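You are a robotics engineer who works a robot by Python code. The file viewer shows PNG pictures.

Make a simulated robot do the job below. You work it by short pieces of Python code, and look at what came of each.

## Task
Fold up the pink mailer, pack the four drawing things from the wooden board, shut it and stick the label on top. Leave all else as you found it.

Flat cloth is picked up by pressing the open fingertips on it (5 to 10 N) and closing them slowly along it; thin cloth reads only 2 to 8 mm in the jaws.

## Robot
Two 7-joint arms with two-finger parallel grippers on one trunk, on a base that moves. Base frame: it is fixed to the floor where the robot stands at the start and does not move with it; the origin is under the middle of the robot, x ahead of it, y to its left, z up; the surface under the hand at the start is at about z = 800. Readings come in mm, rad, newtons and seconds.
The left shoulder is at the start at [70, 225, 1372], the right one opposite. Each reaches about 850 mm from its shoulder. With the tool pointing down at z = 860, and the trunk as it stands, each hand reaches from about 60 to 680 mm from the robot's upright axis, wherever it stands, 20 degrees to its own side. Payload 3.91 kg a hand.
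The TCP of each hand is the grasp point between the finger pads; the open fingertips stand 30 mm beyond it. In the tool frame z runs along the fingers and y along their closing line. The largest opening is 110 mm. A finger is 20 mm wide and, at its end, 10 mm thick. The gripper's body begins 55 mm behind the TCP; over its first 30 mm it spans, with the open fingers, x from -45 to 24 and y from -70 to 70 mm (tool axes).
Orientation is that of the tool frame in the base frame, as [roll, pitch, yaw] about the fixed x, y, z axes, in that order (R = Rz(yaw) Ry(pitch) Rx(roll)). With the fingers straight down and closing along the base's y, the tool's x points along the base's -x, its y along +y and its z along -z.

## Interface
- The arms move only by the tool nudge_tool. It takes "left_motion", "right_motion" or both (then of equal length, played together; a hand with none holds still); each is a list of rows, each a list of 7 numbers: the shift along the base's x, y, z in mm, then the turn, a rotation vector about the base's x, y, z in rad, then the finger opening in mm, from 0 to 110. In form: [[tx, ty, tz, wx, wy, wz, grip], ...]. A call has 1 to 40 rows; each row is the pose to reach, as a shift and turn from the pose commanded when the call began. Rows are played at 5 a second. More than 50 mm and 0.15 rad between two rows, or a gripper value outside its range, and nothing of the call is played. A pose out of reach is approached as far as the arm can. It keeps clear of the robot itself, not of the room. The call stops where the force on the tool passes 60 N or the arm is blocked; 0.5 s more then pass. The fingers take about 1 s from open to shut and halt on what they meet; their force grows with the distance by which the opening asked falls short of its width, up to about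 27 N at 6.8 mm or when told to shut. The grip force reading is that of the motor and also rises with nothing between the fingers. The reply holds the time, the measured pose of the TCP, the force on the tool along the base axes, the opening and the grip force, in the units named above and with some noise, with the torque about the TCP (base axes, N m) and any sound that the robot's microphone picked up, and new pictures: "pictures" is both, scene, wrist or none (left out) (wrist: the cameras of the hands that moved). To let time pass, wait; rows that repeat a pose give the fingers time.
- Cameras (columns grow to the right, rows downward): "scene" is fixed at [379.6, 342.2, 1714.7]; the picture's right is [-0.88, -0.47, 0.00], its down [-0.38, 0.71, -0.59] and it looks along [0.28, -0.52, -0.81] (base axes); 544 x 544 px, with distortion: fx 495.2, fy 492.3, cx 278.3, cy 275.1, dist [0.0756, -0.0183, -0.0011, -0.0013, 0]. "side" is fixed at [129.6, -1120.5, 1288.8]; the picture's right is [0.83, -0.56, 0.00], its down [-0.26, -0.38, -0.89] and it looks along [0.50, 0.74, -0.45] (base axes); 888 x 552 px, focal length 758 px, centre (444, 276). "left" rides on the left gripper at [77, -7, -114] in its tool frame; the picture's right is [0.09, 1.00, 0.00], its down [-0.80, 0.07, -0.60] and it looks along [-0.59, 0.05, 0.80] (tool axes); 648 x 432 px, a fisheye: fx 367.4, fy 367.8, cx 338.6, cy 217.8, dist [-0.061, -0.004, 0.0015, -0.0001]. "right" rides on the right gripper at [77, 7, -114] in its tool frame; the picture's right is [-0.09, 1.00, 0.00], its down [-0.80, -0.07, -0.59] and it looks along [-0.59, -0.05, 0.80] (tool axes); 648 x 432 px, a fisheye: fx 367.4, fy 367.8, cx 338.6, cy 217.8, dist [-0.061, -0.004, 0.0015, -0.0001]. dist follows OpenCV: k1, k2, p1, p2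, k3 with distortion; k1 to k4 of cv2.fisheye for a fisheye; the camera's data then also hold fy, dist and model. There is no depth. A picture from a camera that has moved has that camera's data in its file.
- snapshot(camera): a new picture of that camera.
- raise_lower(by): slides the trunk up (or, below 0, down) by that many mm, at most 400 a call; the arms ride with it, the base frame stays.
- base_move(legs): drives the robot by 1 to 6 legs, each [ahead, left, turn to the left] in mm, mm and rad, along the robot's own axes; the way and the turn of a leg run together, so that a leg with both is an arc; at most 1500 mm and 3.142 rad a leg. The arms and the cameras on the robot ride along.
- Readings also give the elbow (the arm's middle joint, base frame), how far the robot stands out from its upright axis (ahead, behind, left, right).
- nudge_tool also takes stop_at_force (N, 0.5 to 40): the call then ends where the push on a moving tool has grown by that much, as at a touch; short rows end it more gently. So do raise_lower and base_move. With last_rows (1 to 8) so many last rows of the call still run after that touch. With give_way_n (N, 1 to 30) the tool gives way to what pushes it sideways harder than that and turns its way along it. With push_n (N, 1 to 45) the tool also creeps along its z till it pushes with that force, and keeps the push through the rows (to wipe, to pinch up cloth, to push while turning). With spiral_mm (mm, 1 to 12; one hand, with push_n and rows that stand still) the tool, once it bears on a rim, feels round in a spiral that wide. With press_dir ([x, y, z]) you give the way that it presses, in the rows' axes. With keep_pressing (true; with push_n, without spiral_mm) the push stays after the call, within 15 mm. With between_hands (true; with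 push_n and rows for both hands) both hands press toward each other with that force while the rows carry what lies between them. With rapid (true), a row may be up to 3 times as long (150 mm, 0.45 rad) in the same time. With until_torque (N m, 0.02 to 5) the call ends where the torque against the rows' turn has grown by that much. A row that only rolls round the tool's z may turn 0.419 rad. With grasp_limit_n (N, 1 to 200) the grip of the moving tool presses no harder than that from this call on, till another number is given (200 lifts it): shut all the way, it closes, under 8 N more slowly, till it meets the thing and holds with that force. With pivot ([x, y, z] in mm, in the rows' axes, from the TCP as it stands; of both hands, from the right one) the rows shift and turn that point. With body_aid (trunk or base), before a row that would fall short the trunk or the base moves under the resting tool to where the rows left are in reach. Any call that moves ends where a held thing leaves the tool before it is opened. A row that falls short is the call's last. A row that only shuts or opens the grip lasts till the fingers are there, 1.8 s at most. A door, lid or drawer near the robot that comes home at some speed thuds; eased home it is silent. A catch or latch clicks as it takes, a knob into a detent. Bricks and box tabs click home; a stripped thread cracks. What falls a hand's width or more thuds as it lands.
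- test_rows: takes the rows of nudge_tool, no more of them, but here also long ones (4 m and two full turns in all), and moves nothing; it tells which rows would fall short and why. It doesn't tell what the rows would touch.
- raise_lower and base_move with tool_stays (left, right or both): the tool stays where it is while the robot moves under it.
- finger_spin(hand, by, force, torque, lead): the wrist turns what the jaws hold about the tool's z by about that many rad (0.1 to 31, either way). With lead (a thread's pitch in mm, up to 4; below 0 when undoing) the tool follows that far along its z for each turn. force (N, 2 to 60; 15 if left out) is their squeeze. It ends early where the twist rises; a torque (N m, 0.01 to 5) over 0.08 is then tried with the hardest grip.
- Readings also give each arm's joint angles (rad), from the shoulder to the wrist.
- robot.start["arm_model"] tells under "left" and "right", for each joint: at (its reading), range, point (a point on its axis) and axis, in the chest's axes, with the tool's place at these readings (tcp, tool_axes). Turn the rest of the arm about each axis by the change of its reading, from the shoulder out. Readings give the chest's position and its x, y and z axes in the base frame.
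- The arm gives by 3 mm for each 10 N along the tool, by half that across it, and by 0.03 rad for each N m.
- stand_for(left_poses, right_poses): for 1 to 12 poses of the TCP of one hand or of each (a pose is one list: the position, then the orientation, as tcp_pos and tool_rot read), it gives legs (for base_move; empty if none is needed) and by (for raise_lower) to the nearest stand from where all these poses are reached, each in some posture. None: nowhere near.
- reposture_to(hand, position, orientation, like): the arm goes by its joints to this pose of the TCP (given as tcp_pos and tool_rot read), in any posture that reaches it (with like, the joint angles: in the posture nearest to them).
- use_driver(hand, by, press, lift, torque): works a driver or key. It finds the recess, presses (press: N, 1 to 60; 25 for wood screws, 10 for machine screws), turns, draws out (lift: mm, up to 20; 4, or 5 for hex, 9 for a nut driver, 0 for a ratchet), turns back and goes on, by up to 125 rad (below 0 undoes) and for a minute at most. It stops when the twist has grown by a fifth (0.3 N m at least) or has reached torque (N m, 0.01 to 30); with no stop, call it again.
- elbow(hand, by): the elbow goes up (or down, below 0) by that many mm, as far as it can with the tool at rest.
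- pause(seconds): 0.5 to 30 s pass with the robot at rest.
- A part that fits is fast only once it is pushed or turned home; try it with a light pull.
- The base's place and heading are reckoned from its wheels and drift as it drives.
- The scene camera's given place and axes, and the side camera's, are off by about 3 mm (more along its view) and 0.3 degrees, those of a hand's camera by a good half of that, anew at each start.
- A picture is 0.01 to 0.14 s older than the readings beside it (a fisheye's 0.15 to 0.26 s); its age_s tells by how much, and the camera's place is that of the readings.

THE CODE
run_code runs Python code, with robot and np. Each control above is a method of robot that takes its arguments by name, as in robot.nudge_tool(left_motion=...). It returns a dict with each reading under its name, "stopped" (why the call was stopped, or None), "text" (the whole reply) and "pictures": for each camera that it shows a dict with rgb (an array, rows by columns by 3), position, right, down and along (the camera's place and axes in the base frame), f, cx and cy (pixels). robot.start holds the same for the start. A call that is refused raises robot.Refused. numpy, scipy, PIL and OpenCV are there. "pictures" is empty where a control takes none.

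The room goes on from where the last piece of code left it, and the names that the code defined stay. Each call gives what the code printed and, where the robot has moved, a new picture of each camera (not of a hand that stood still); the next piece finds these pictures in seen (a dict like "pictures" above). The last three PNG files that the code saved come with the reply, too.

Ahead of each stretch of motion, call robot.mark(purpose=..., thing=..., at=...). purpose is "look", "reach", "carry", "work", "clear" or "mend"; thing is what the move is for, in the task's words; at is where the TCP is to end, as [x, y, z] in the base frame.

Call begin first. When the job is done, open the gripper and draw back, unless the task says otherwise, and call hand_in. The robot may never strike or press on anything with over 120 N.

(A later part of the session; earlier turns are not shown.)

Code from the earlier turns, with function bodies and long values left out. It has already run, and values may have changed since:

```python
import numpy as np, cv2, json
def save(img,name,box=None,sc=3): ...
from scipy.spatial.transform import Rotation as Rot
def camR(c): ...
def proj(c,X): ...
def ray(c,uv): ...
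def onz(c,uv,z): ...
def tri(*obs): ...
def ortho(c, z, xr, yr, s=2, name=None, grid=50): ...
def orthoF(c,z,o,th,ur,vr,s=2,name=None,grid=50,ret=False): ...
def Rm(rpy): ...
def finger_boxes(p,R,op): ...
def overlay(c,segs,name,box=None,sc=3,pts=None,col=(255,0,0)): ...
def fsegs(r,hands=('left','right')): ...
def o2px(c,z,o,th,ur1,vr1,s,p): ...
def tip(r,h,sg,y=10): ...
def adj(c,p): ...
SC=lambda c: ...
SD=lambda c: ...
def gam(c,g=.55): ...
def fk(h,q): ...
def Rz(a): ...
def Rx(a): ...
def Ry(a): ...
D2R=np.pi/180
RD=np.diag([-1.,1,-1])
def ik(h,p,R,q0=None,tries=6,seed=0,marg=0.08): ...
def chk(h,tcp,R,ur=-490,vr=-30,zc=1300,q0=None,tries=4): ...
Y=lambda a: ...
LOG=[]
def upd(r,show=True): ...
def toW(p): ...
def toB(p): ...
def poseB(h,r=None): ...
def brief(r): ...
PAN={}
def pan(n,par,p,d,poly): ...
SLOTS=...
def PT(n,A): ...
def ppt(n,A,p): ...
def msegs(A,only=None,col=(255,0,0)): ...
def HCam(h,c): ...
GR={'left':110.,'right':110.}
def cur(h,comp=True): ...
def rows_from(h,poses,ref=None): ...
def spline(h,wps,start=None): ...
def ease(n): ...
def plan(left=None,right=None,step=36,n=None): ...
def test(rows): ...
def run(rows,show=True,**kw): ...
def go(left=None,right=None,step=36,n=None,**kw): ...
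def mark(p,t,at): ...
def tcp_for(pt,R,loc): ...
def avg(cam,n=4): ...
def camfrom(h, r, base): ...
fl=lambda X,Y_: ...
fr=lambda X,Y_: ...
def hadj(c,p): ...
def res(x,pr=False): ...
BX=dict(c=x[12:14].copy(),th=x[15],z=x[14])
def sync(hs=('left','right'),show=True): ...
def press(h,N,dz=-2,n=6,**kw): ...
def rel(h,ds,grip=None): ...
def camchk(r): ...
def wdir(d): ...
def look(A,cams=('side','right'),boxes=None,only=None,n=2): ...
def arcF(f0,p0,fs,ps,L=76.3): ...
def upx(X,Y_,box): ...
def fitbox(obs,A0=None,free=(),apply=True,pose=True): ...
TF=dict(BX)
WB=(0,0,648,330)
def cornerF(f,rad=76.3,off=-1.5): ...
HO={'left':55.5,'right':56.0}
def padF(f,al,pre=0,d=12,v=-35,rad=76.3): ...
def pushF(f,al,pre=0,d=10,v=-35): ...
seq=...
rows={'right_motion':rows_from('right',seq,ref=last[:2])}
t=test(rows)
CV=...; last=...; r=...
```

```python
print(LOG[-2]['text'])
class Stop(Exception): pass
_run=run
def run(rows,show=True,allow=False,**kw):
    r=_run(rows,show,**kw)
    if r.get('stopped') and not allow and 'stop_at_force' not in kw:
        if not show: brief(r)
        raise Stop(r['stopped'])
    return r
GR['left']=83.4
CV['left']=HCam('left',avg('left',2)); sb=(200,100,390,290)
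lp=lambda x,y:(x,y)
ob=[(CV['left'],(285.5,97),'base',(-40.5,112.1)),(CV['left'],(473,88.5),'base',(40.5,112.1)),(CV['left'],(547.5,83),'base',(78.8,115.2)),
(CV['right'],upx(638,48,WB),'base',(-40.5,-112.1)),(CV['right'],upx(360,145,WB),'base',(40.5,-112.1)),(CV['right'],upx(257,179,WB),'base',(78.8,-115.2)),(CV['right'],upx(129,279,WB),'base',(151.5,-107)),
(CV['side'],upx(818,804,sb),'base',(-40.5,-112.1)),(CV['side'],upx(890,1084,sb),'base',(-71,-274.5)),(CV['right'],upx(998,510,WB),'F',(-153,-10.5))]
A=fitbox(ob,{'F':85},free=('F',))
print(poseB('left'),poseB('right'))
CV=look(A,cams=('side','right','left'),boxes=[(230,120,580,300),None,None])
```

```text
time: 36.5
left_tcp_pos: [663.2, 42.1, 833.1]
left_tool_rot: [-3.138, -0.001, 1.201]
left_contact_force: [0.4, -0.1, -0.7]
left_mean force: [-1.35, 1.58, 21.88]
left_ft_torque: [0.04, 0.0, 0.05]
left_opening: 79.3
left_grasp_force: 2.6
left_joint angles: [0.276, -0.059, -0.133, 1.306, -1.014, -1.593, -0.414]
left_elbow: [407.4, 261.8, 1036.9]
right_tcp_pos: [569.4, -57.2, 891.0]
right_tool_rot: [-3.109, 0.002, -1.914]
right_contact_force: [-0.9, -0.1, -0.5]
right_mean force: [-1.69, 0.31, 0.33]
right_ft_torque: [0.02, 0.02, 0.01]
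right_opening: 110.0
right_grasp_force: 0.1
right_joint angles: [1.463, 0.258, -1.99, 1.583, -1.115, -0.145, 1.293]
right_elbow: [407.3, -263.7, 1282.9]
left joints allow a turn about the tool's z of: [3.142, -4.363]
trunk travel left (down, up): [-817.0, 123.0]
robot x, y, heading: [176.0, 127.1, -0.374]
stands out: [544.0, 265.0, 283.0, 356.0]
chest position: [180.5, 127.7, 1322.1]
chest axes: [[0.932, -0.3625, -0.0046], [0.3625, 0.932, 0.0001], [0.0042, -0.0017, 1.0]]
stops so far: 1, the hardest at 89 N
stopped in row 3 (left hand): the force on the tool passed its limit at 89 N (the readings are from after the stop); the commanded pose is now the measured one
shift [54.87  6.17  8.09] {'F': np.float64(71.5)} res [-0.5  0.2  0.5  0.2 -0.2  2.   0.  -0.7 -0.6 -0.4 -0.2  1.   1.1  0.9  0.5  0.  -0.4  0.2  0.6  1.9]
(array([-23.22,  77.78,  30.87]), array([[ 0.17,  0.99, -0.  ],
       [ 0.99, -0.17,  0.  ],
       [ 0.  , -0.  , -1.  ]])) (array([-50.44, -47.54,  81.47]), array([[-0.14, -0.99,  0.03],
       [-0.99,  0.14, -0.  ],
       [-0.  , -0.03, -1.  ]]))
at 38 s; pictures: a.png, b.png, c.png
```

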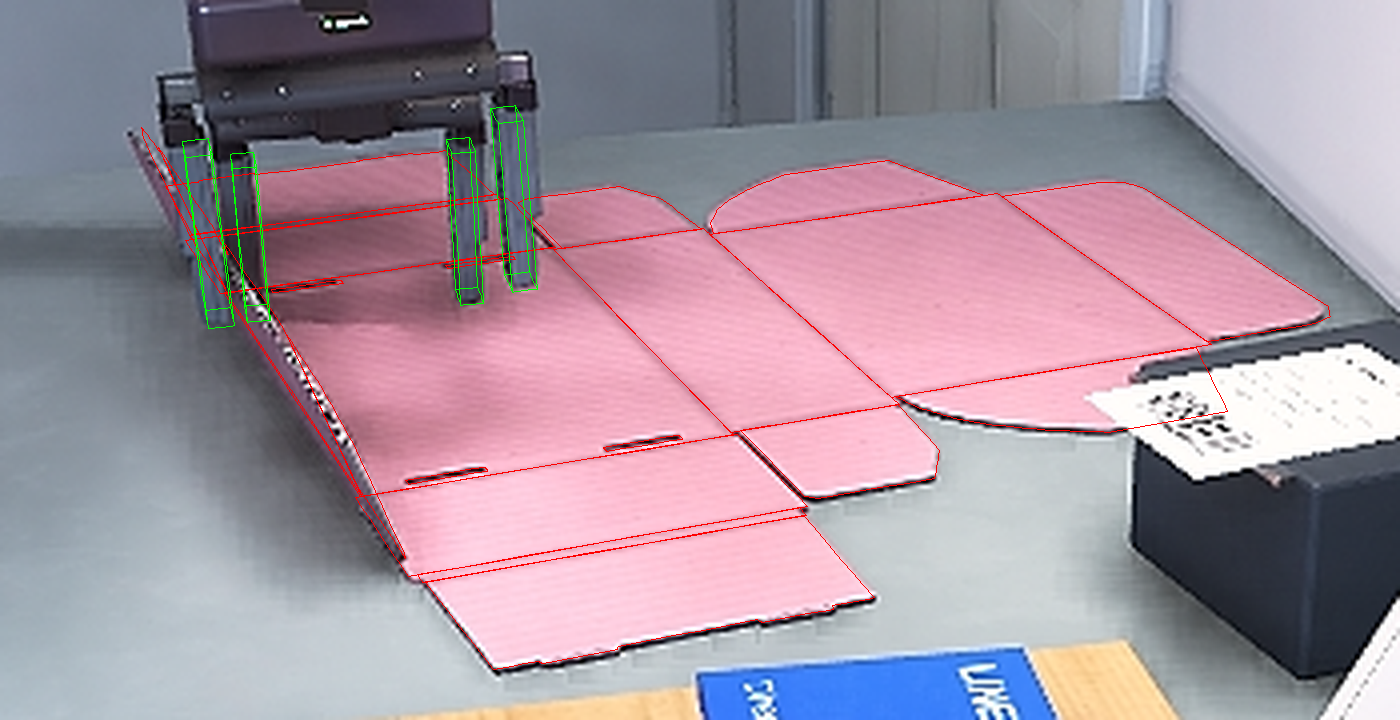

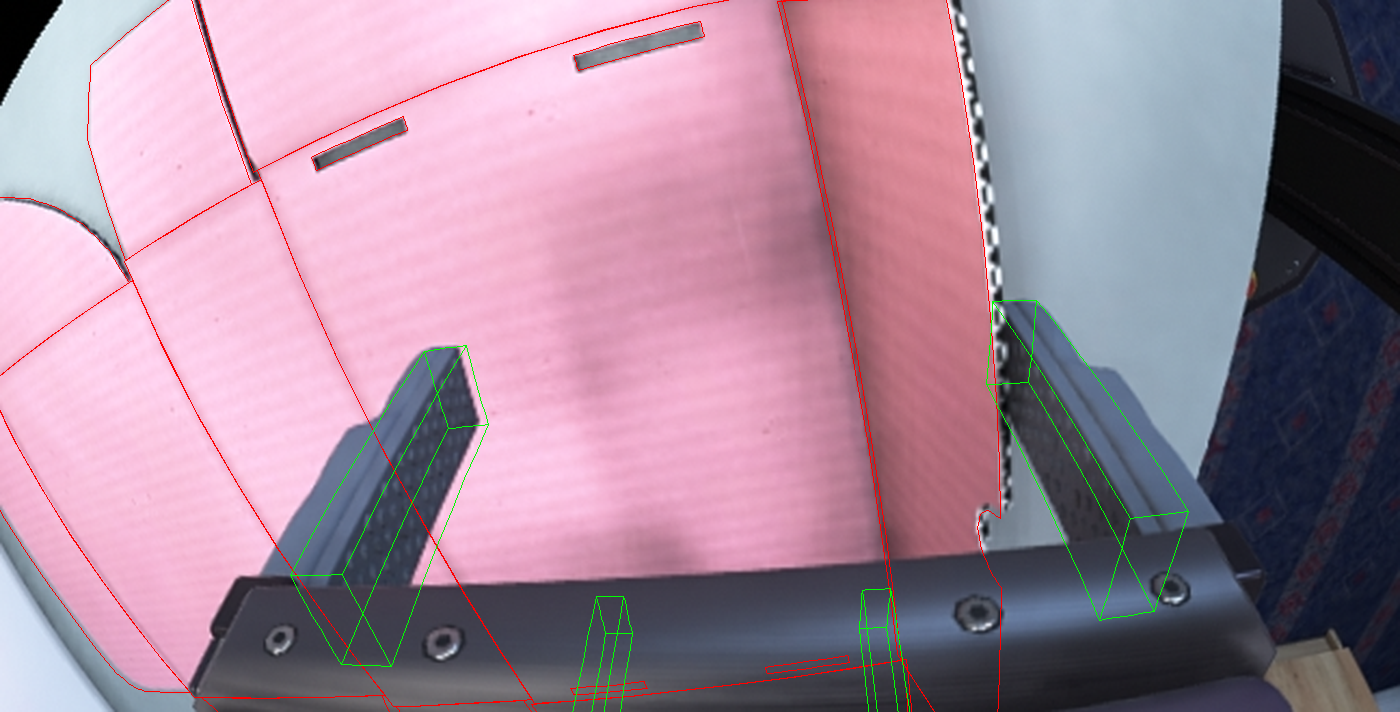

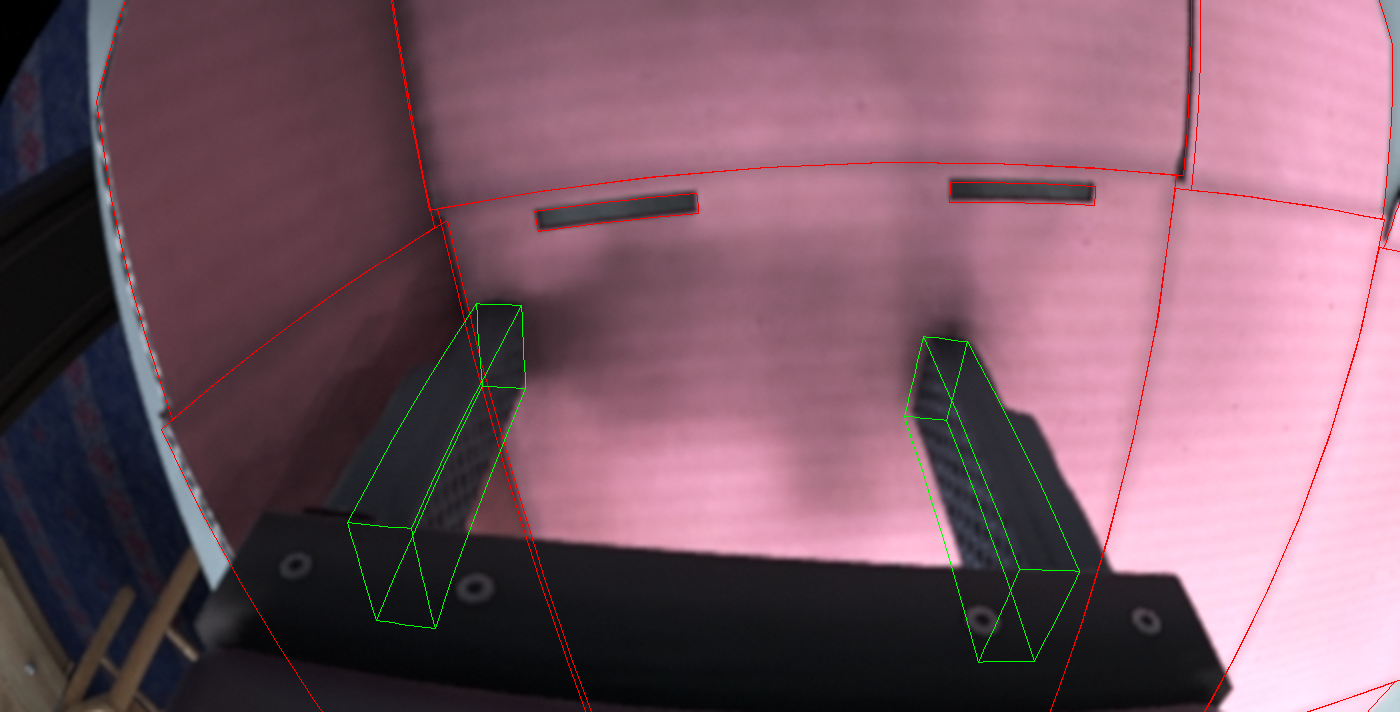

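```python
for l in LOG:
    if 'right_mean force' in l: print(l['time'],'R',(np.array(l['right_mean force'])@Rz(TF['th'])).round(2),(np.array(l['right_contact_force'])@Rz(TF['th'])).round(1),'L',(np.array(l['left_mean force'])@Rz(TF['th'])).round(2))
def brief(r):
    print('t',r.get('time'),'stopped:',r.get('stopped'))
    for h in ('left','right'):
        if h+'_tcp_pos' in r:
            p,R=poseB(h,r); e=Rot.from_matrix(R@RD.T).as_euler('zyx',degrees=True)
            print(' ',h,'p',p.round(1),'zyx',e.round(1),'F',(np.array(r[h+'_contact_force'])@Rz(BX['th'])).round(1),('Fm %s'%(np.array(r[h+'_mean force'])@Rz(BX['th'])).round(2)) if h+'_mean force' in r else '','T',(np.array(r[h+'_ft_torque'])@Rz(BX['th'])).round(2),'op',r[h+'_opening'],'g',r[h+'_grasp_force'],'q',np.array(r[h+'_joint angles']).round(2))
    for l in r['text'].split('\n'):
        if not l.startswith(('left_','right_','time','trunk travel','robot x','stands out','chest','left joints allow','right joints allow')) and l.strip(): print('  |',l)
```

```text
9.3 R [0.2  0.06 0.21] [ 0.  -0.9  0.1] L [-5.96  1.01 21.08]
15.6 R [-0.36  0.17 -0.26] [-1.1 -0.7 -0.1] L [-3.64  1.45 21.77]
16.3 R [-0.15  0.17  0.04] [-1.  -0.2  0.2] L [-3.63  1.56 28.48]
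21.2 R [-6.71 -0.66 -1.4 ] [-6.8 -0.3 -1.4] L [-4.42  1.73 31.12]
23.9 R [0.12 0.06 0.14] [ 0.  -0.1  0.4] L [-5.62  1.47 32.19]
27.4 R [-0.27 -0.08  0.05] [ 0.7  0.5 -0.2] L [-0.15  3.13 38.51]
31.6 R [-3.61  0.05 -2.74] [-3.7 -0.3 -3.4] L [-0.78  2.98 38.06]
33.9 R [-3.93  1.92  1.04] [-3.3  2.3  0.3] L [-1.    2.3  38.05]
35.2 R [-1.41  0.14 -0.42] [-0.4  0.  -1.1] L [-2.08  2.9  38.19]
36.5 R [-1.69 -0.33  0.33] [-0.8 -0.4 -0.5] L [-1.83  0.98 21.88]
at 38 s; pictures: none, as the robot has not moved
```

```python
mark('mend','pink mailer, hold its floor down',(65,84,30))
r=go(left=[((-12,79,38),Y(-97)),((50,83,39),Y(-91)),((65,84,33),Y(-90))],step=30,show=False)
r=press('left',16,dz=-2,n=4)
seq=[pushF(*a) for a in [(74,2,0,15,-48),(84,2,1,15,-48),(97,2,2,15,-48),(110,2,2,15,-48),(122,2,2,15,-48),(132,2,2,15,-48),(137,2,2,15,-48),(138,2,2,15,-48),(138,2,2,15,-48),(138,2,2,15,-48)]]
p,R=cur('right'); seq[0]=(seq[0][0],Ry(-2*D2R)@Y(86),110)
rows={'right_motion':rows_from('right',seq)}; t=test(rows)
```

```text
t 40.8 stopped: None
  left p [65.1 84.8 31.1] zyx [-90.3   0.1  -0.1] F [-5.4 -0.1 17.1] Fm [-3.71  1.23 17.81] T [0.05 0.16 0.03] op 84.1 g 0.1 q [ 0.58 -0.01 -0.2   0.9  -0.8  -1.43 -0.44]
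  right p [-52.1 -48.9  83.3] zyx [81.9 -1.9 -0.2] F [-1.2 -0.5  0.5] Fm [-1.11 -0.27  0.6 ] T [0.02 0.11 0.04] op 110.0 g 0.1 q [ 1.45  0.2  -1.99  1.37 -1.1  -0.06  1.16]
  | stops so far: 1, the hardest at 89 N
every row is in reach
at 41 s; pictures: scene, left, side
```

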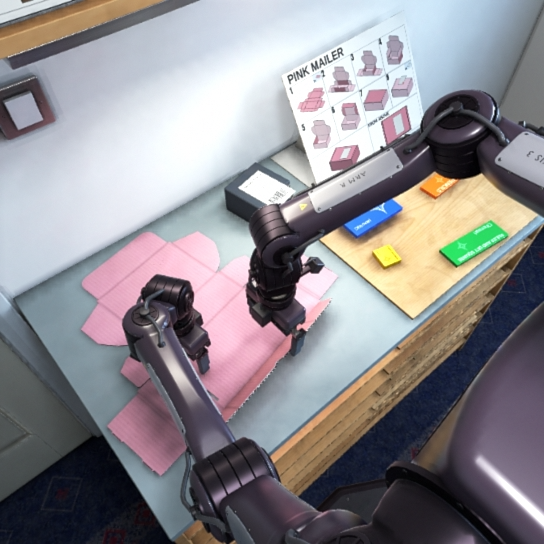

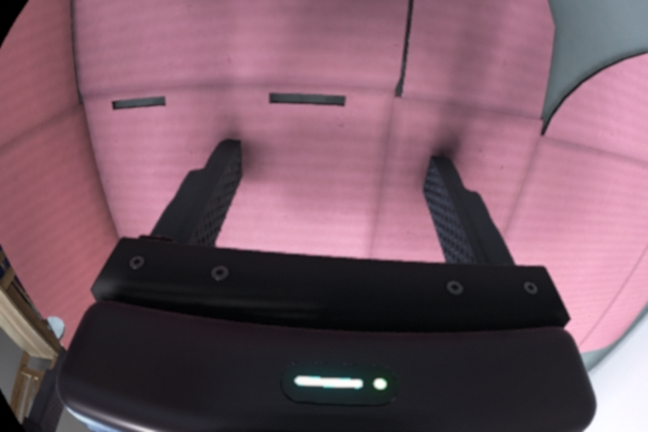

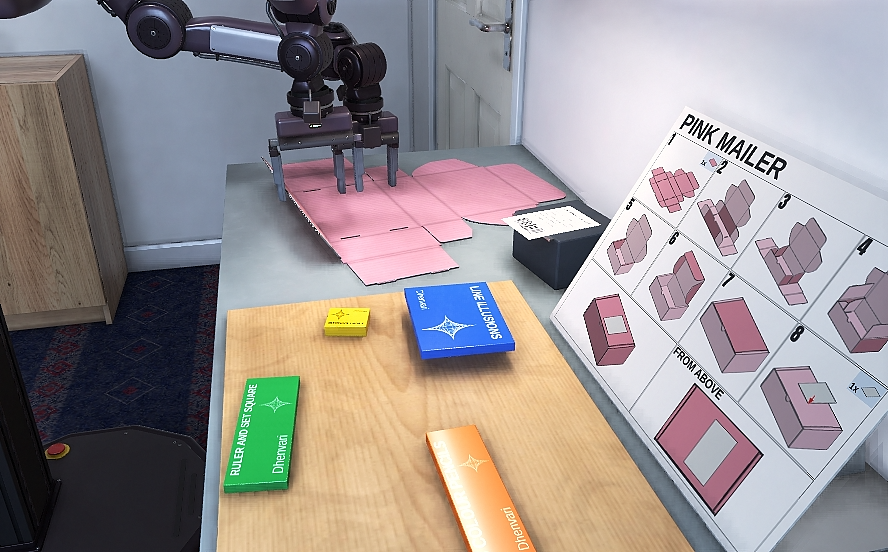

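```python
from scipy.optimize import minimize
from scipy.ndimage import map_coordinates, gaussian_filter
def edge_samples(n,step=6,off=1.0):
    poly=PAN[n][3]; out=[]
    ar=np.sum(poly[:,0]*np.roll(poly[:,1],-1)-poly[:,1]*np.roll(poly[:,0],-1))
    from matplotlib.path import Path
    return out
def inpoly(p,poly): return cv2.pointPolygonTest(poly[:,:2].astype(np.float32),(float(p[0]),float(p[1])),False)>=0
ES={}
for n in PAN:
    poly=PAN[n][3]; L_=[]
    for i in range(len(poly)):
        a,b=poly[i],poly[(i+1)%len(poly)]; d=b-a; l=np.linalg.norm(d); nn=np.array([d[1],-d[0],0])/l
        if inpoly((a+b)/2+nn*.5,poly): nn=-nn
        for t in (np.arange(max(1,int(l/6)))+.5)/max(1,int(l/6)):
            p=a+d*t
            if not any(inpoly(p+nn*5,PAN[k][3]) for k in PAN): L_.append(np.r_[p,nn,1])
    if n=='base':
        for q in SLOTS:
            c=q.mean(0)
            for i in range(4):
                a,b=q[i],q[(i+1)%4]; d=b-a; l=np.linalg.norm(d); nn=np.array([d[1],-d[0],0])/l
                if nn@(c-a)<0: nn=-nn
                for t in (np.arange(3)+.5)/3: L_.append(np.r_[a+d*t,nn,2])
    ES[n]=np.array(L_).reshape(-1,7)
def pinkmap(c,sg):
    im=c['rgb'].astype(float); m=np.tanh((im[...,0]-im[...,1]-6)/14)*(im[...,2]>im[...,1]-14)-1.0*(im[...,2]<=im[...,1]-14)
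    return gaussian_filter(m,sg)
def autofit(cams,A,free=(),pose=True,use=None,apply=True,rng=(14,14,4)):
    A=dict(A); use=use or list(PAN); W=Rz(BX['th']); c0=np.r_[BX['c'],BX['z']]; x=np.r_[0.,0,0,[A.get(k,0) for k in free]]
    def score(x,maps,off):
        B=dict(A); B.update(zip(free,x[3:])); Pi=[];Po=[];w=[]
        for n in use:
            E=ES[n]
            if len(E): o=np.where(E[:,6:]>1,min(off,2),off); Pi.append(ppt(n,B,E[:,:3]-o*E[:,3:6])); Po.append(ppt(n,B,E[:,:3]+o*E[:,3:6])); w.append(E[:,6])
        T=lambda P_:(np.vstack(P_)@Rz(x[2]*D2R).T+[x[0],x[1],0])@W.T+c0
        Pi,Po,w=T(Pi),T(Po),np.concatenate(w); s=0
        for c,m in zip(cams,maps):
            a=proj(c,Pi); b=proj(c,Po); ok=(a[:,0]>1)&(a[:,1]>1)&(a[:,0]<m.shape[1]-2)&(a[:,1]<m.shape[0]-2)
            d=map_coordinates(m,a[ok].T[::-1],order=1,mode='nearest')-map_coordinates(m,b[ok].T[::-1],order=1,mode='nearest'); s+=np.sum(w[ok]*np.maximum(d,0)**1.5)
        return -s
    for sg,off,st in ((4,9,6),(2,4,2.5),(.8,2,1)):
        maps=[pinkmap(c,sg*(2 if c.get('model')=='fisheye' else 1)) for c in cams]
        idx=list(range(0 if pose else 3,len(x))); sc=np.r_[1,1,.3,np.ones(len(free))][idx]
        def f(y): z=x.copy(); z[idx]=y; return score(z,maps,off)
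        s=minimize(f,x[idx],method='Nelder-Mead',options=dict(initial_simplex=np.vstack([x[idx],x[idx]+np.diag(sc*st)]),xatol=.05,fatol=.02,maxfev=500)); x[idx]=s.x
    print('autofit shift',x[:3].round(2),dict(zip(free,[float(round(v,1)) for v in x[3:]])),round(s.fun))
    if apply and pose: BX['c']=toW([x[0],x[1],0])[:2]; BX['th']+=x[2]*D2R
    A.update(zip(free,x[3:])); return A
def grab(*names,n=2): return [{'side':SD,'scene':SC}.get(k,lambda c,k=k:HCam(k,c))(avg(k,n)) for k in names]
flat=[n for n in PAN if n not in('F','eFL','eFR')]
cs=grab('side','scene','left','right'); A=autofit(cs,A,use=flat); A=autofit(cs[2:],A,free=('F',),pose=False,use=['F','eFL','eFR'])
def toTF(p): return (toW(p)-np.r_[TF['c'],TF['z']])@Rz(TF['th'])
print(toTF([0,0,0]),(BX['th']-TF['th'])/D2R,poseB('left')[0],poseB('right')[0])
CV=look(A,cams=('side','right','left'),boxes=[(230,120,580,300),None,None])
```

```text
autofit shift [12.81  2.02  1.33] {} -552
autofit shift [0. 0. 0.] {'F': 81.6} -2
[49.98 11.9   0.  ] 11.283677091029636 [54.15 81.52 31.07] [-66.07 -49.4   83.27]
at 41 s; pictures: a.png, b.png, c.png
```

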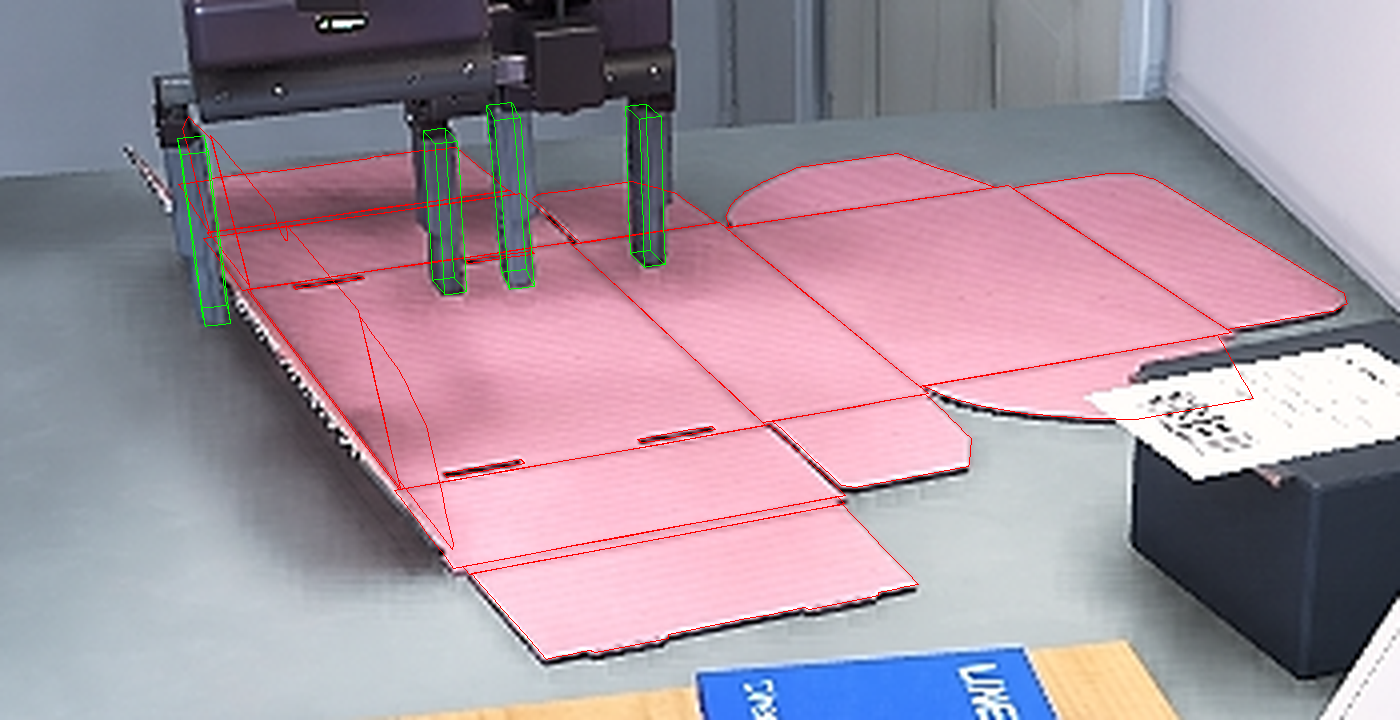

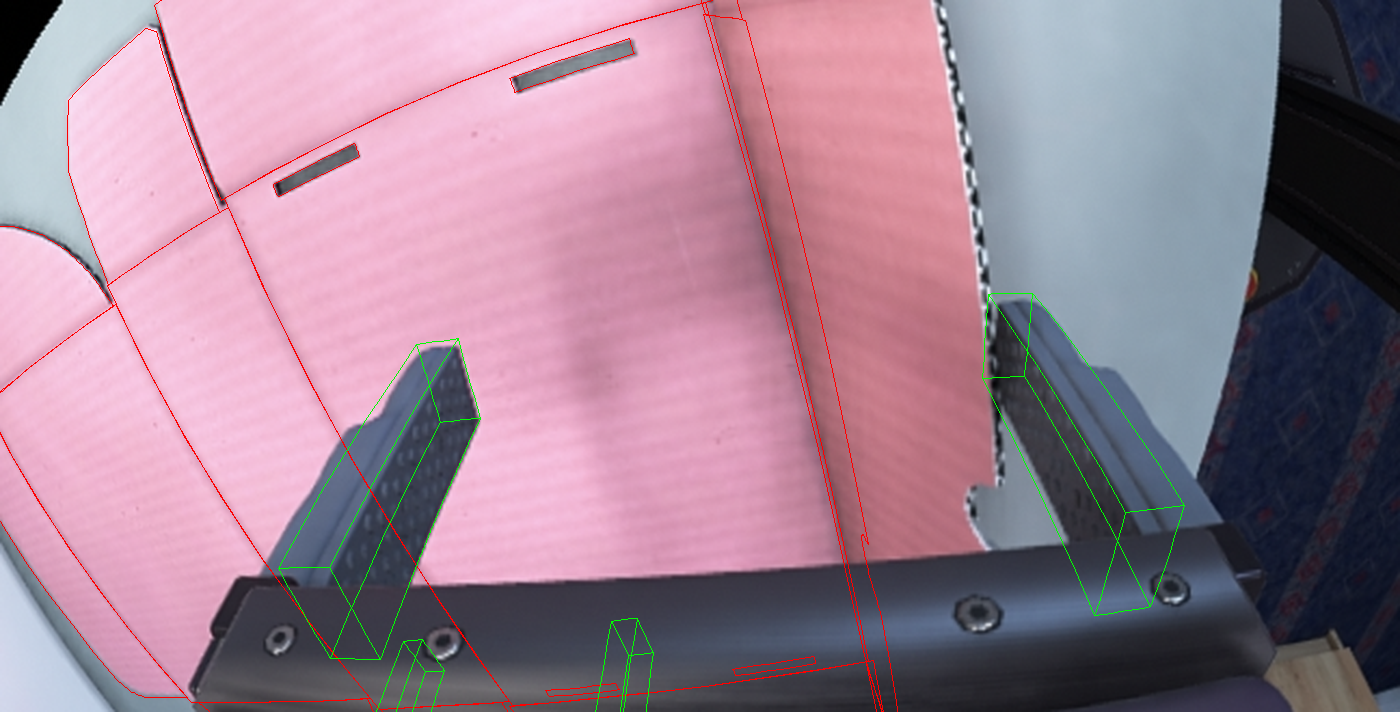

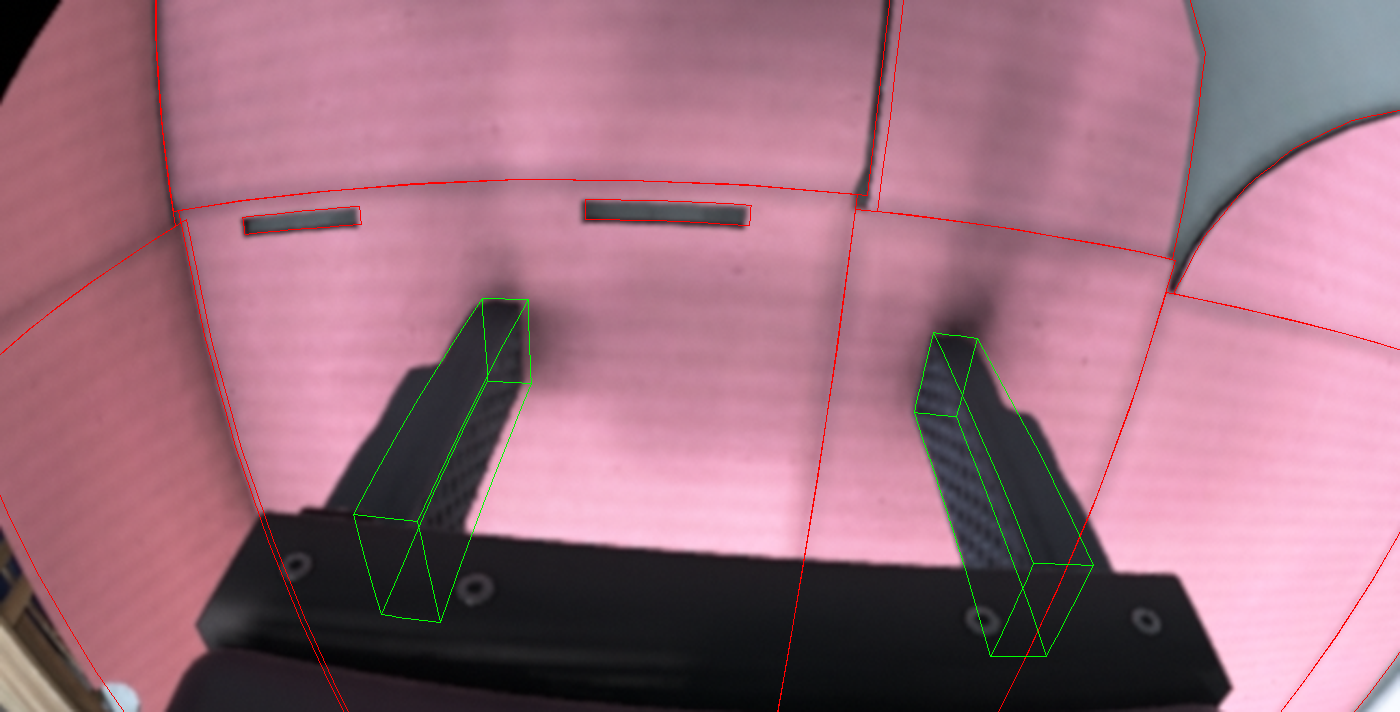

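```python
A=fitbox([(CV['right'],upx(993,485,WB),'F',(-153,-10.5)),(CV['side'],upx(128,150,(230,120,580,300)),'eFL',(-147,164))],{'F':60},free=('F',),pose=False)
seq=[pushF(*a) for a in [(62,2,1,9,-49),(71,2,2,12,-49),(84,2,2,15,-49),(97,2,2,15,-49),(110,2,2,15,-49),(123,2,2,15,-49),(136,2,2,15,-49),(146,2,2,15,-49),(150,2,2,15,-49),(150,2,2,15,-49),(150,2,2,15,-49),(150,2,2,15,-49)]]
seq[0]=(seq[0][0],Ry(-2*D2R)@Y(85),110)
rows={'right_motion':rows_from('right',seq)}; t=test(rows)
if 'every row' in t['text']:
    mark('work','pink mailer, fold up the front wall',seq[-1][0]); r=run(rows); last=seq[-1]
    CV=look({'F':150},cams=('side','right'),boxes=[(240,110,430,300),None],only=['F','eFL','eFR','base'])
```

```text
shift [ 0. -0.  0.] {'F': np.float64(57.2)} res [ 1.   0.2  0.1 -1.4]
every row is in reach
t 43.3 stopped: None
  left p [54.5 81.8 30.6] zyx [-91.3  -0.   -0.2] F [ 1.3 -0.9 16.1] Fm [ 1.42 -0.81 16.18] T [0.02 0.24 0.16] op 84.0 g 0.1 q [ 0.58 -0.01 -0.2   0.89 -0.79 -1.42 -0.44]
  right p [ 31.3 -48.6  66.7] zyx [90.  -0.8  0.2] F [-6.6  0.1  8.1] Fm [-8.06  0.08  9.79] T [-0.02  0.67 -0.04] op 110.0 g 0.2 q [ 1.38 -0.12 -2.1   0.66 -1.08  0.26  0.71]
  | stops so far: 1, the hardest at 89 N
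at 44 s; pictures: scene, right, side, a.png, b.png
```

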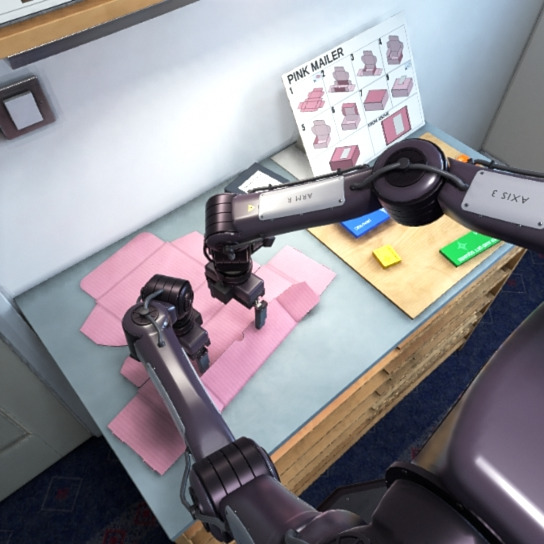

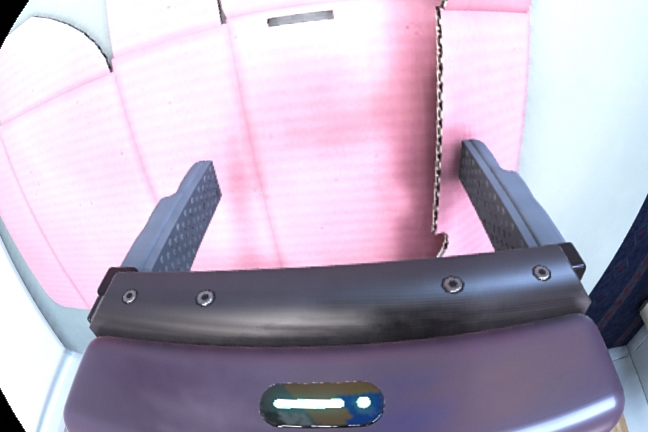

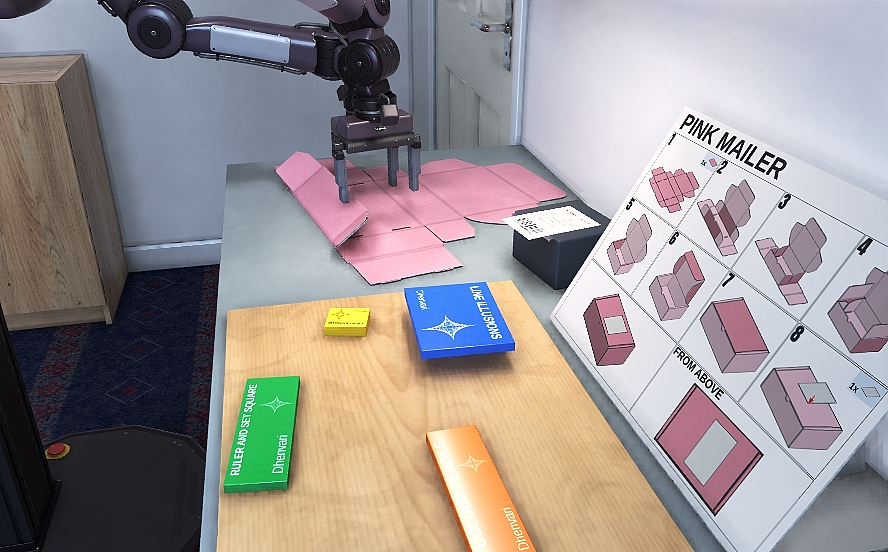

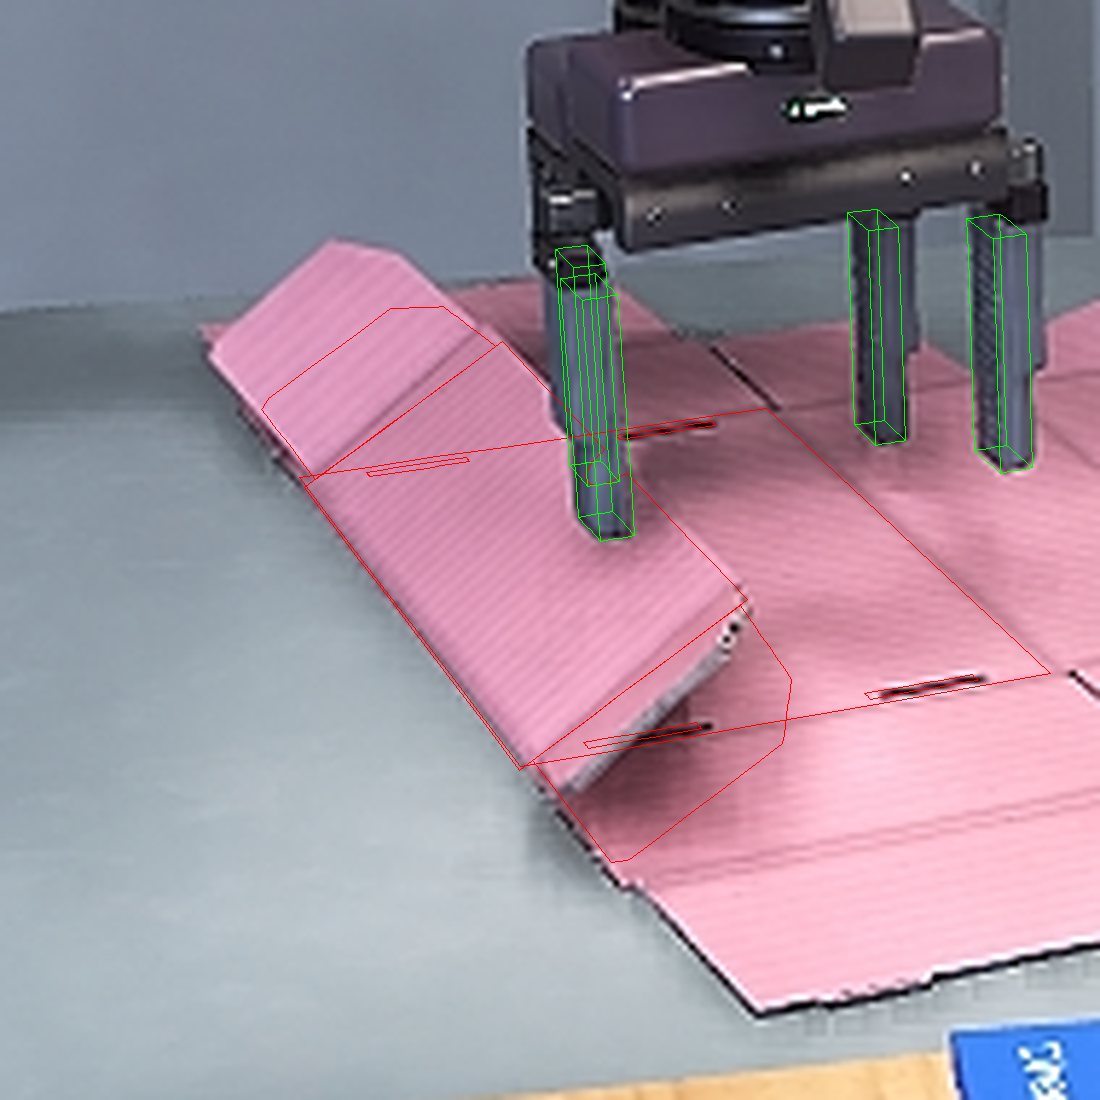

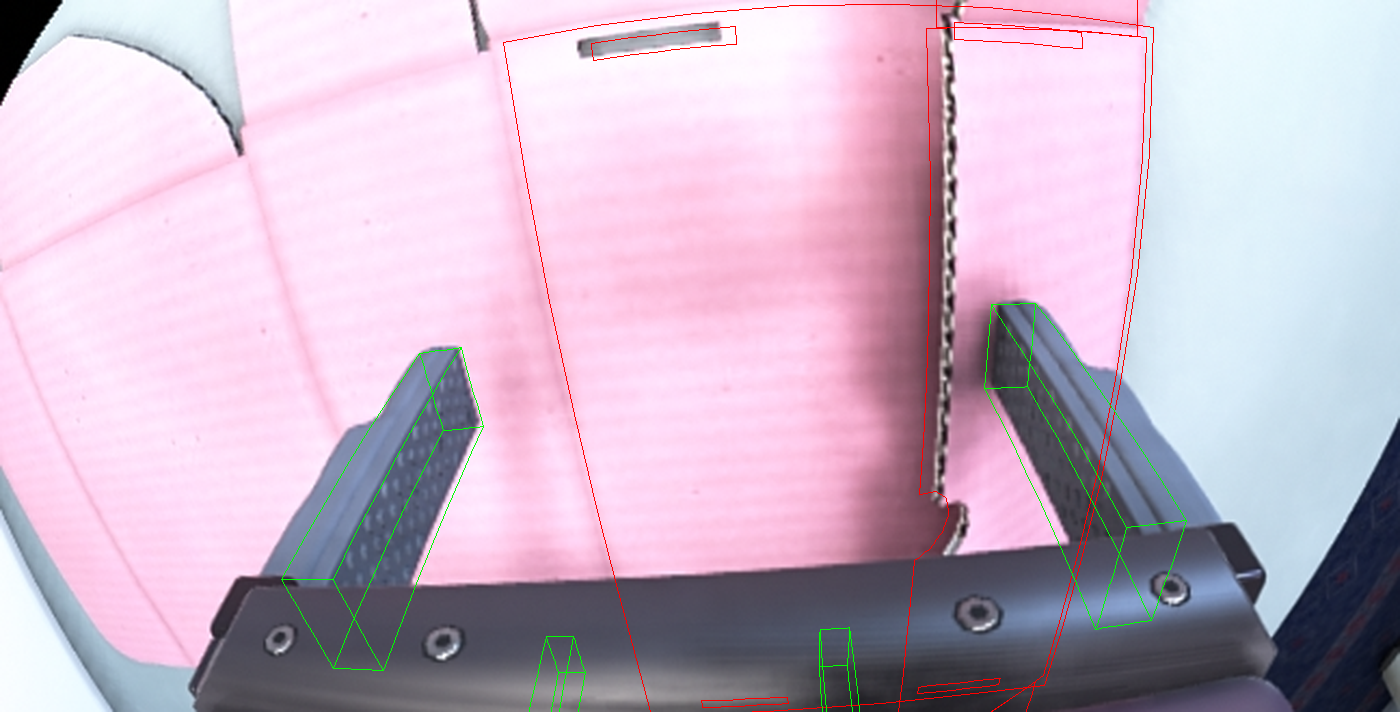

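```python
seq=[pushF(*a) for a in [(143,2,2,15,-49),(128,2,1,15,-49),(110,2,0,15,-49),(92,2,0,15,-49),(78,2,0,15,-49),(70,2,0,15,-49),(68,2,0,15,-49),(68,2,0,15,-49),(68,2,0,15,-49)]]
mark('clear','pink mailer, front wall',seq[-1][0]); r=run({'right_motion':rows_from('right',seq,ref=last[:2])}); last=seq[-1]
cs=grab('side','scene','left','right'); A=autofit(cs,A,use=flat)
CV=look({'F':75},cams=('side','right','scene'),boxes=[(240,110,430,300),None,(90,220,360,490)],only=['F','eFL','eFR','base'])
```

```text
t 46.4 stopped: None
  left p [54.5 81.8 30.6] zyx [-91.3   0.1  -0.1] F [-1.8  0.4 15.8] Fm [-1.33  0.73 15.68] T [0.03 0.21 0.16] op 84.0 g 0.1 q [ 0.58 -0.   -0.2   0.9  -0.79 -1.42 -0.44]
  right p [-50.5 -50.1  85.8] zyx [89.9 -2.3  0.1] F [-0.1  0.5 -0.5] Fm [ 0.26  0.23 -0.09] T [ 0.04 -0.   -0.01] op 110.0 g 0.0 q [ 1.46  0.18 -2.    1.32 -1.08 -0.03  0.97]
  | stops so far: 1, the hardest at 89 N
autofit shift [ 3.06 -1.41  0.74] {} -534
at 46 s; pictures: scene, right, side, a.png, b.png, c.png
```

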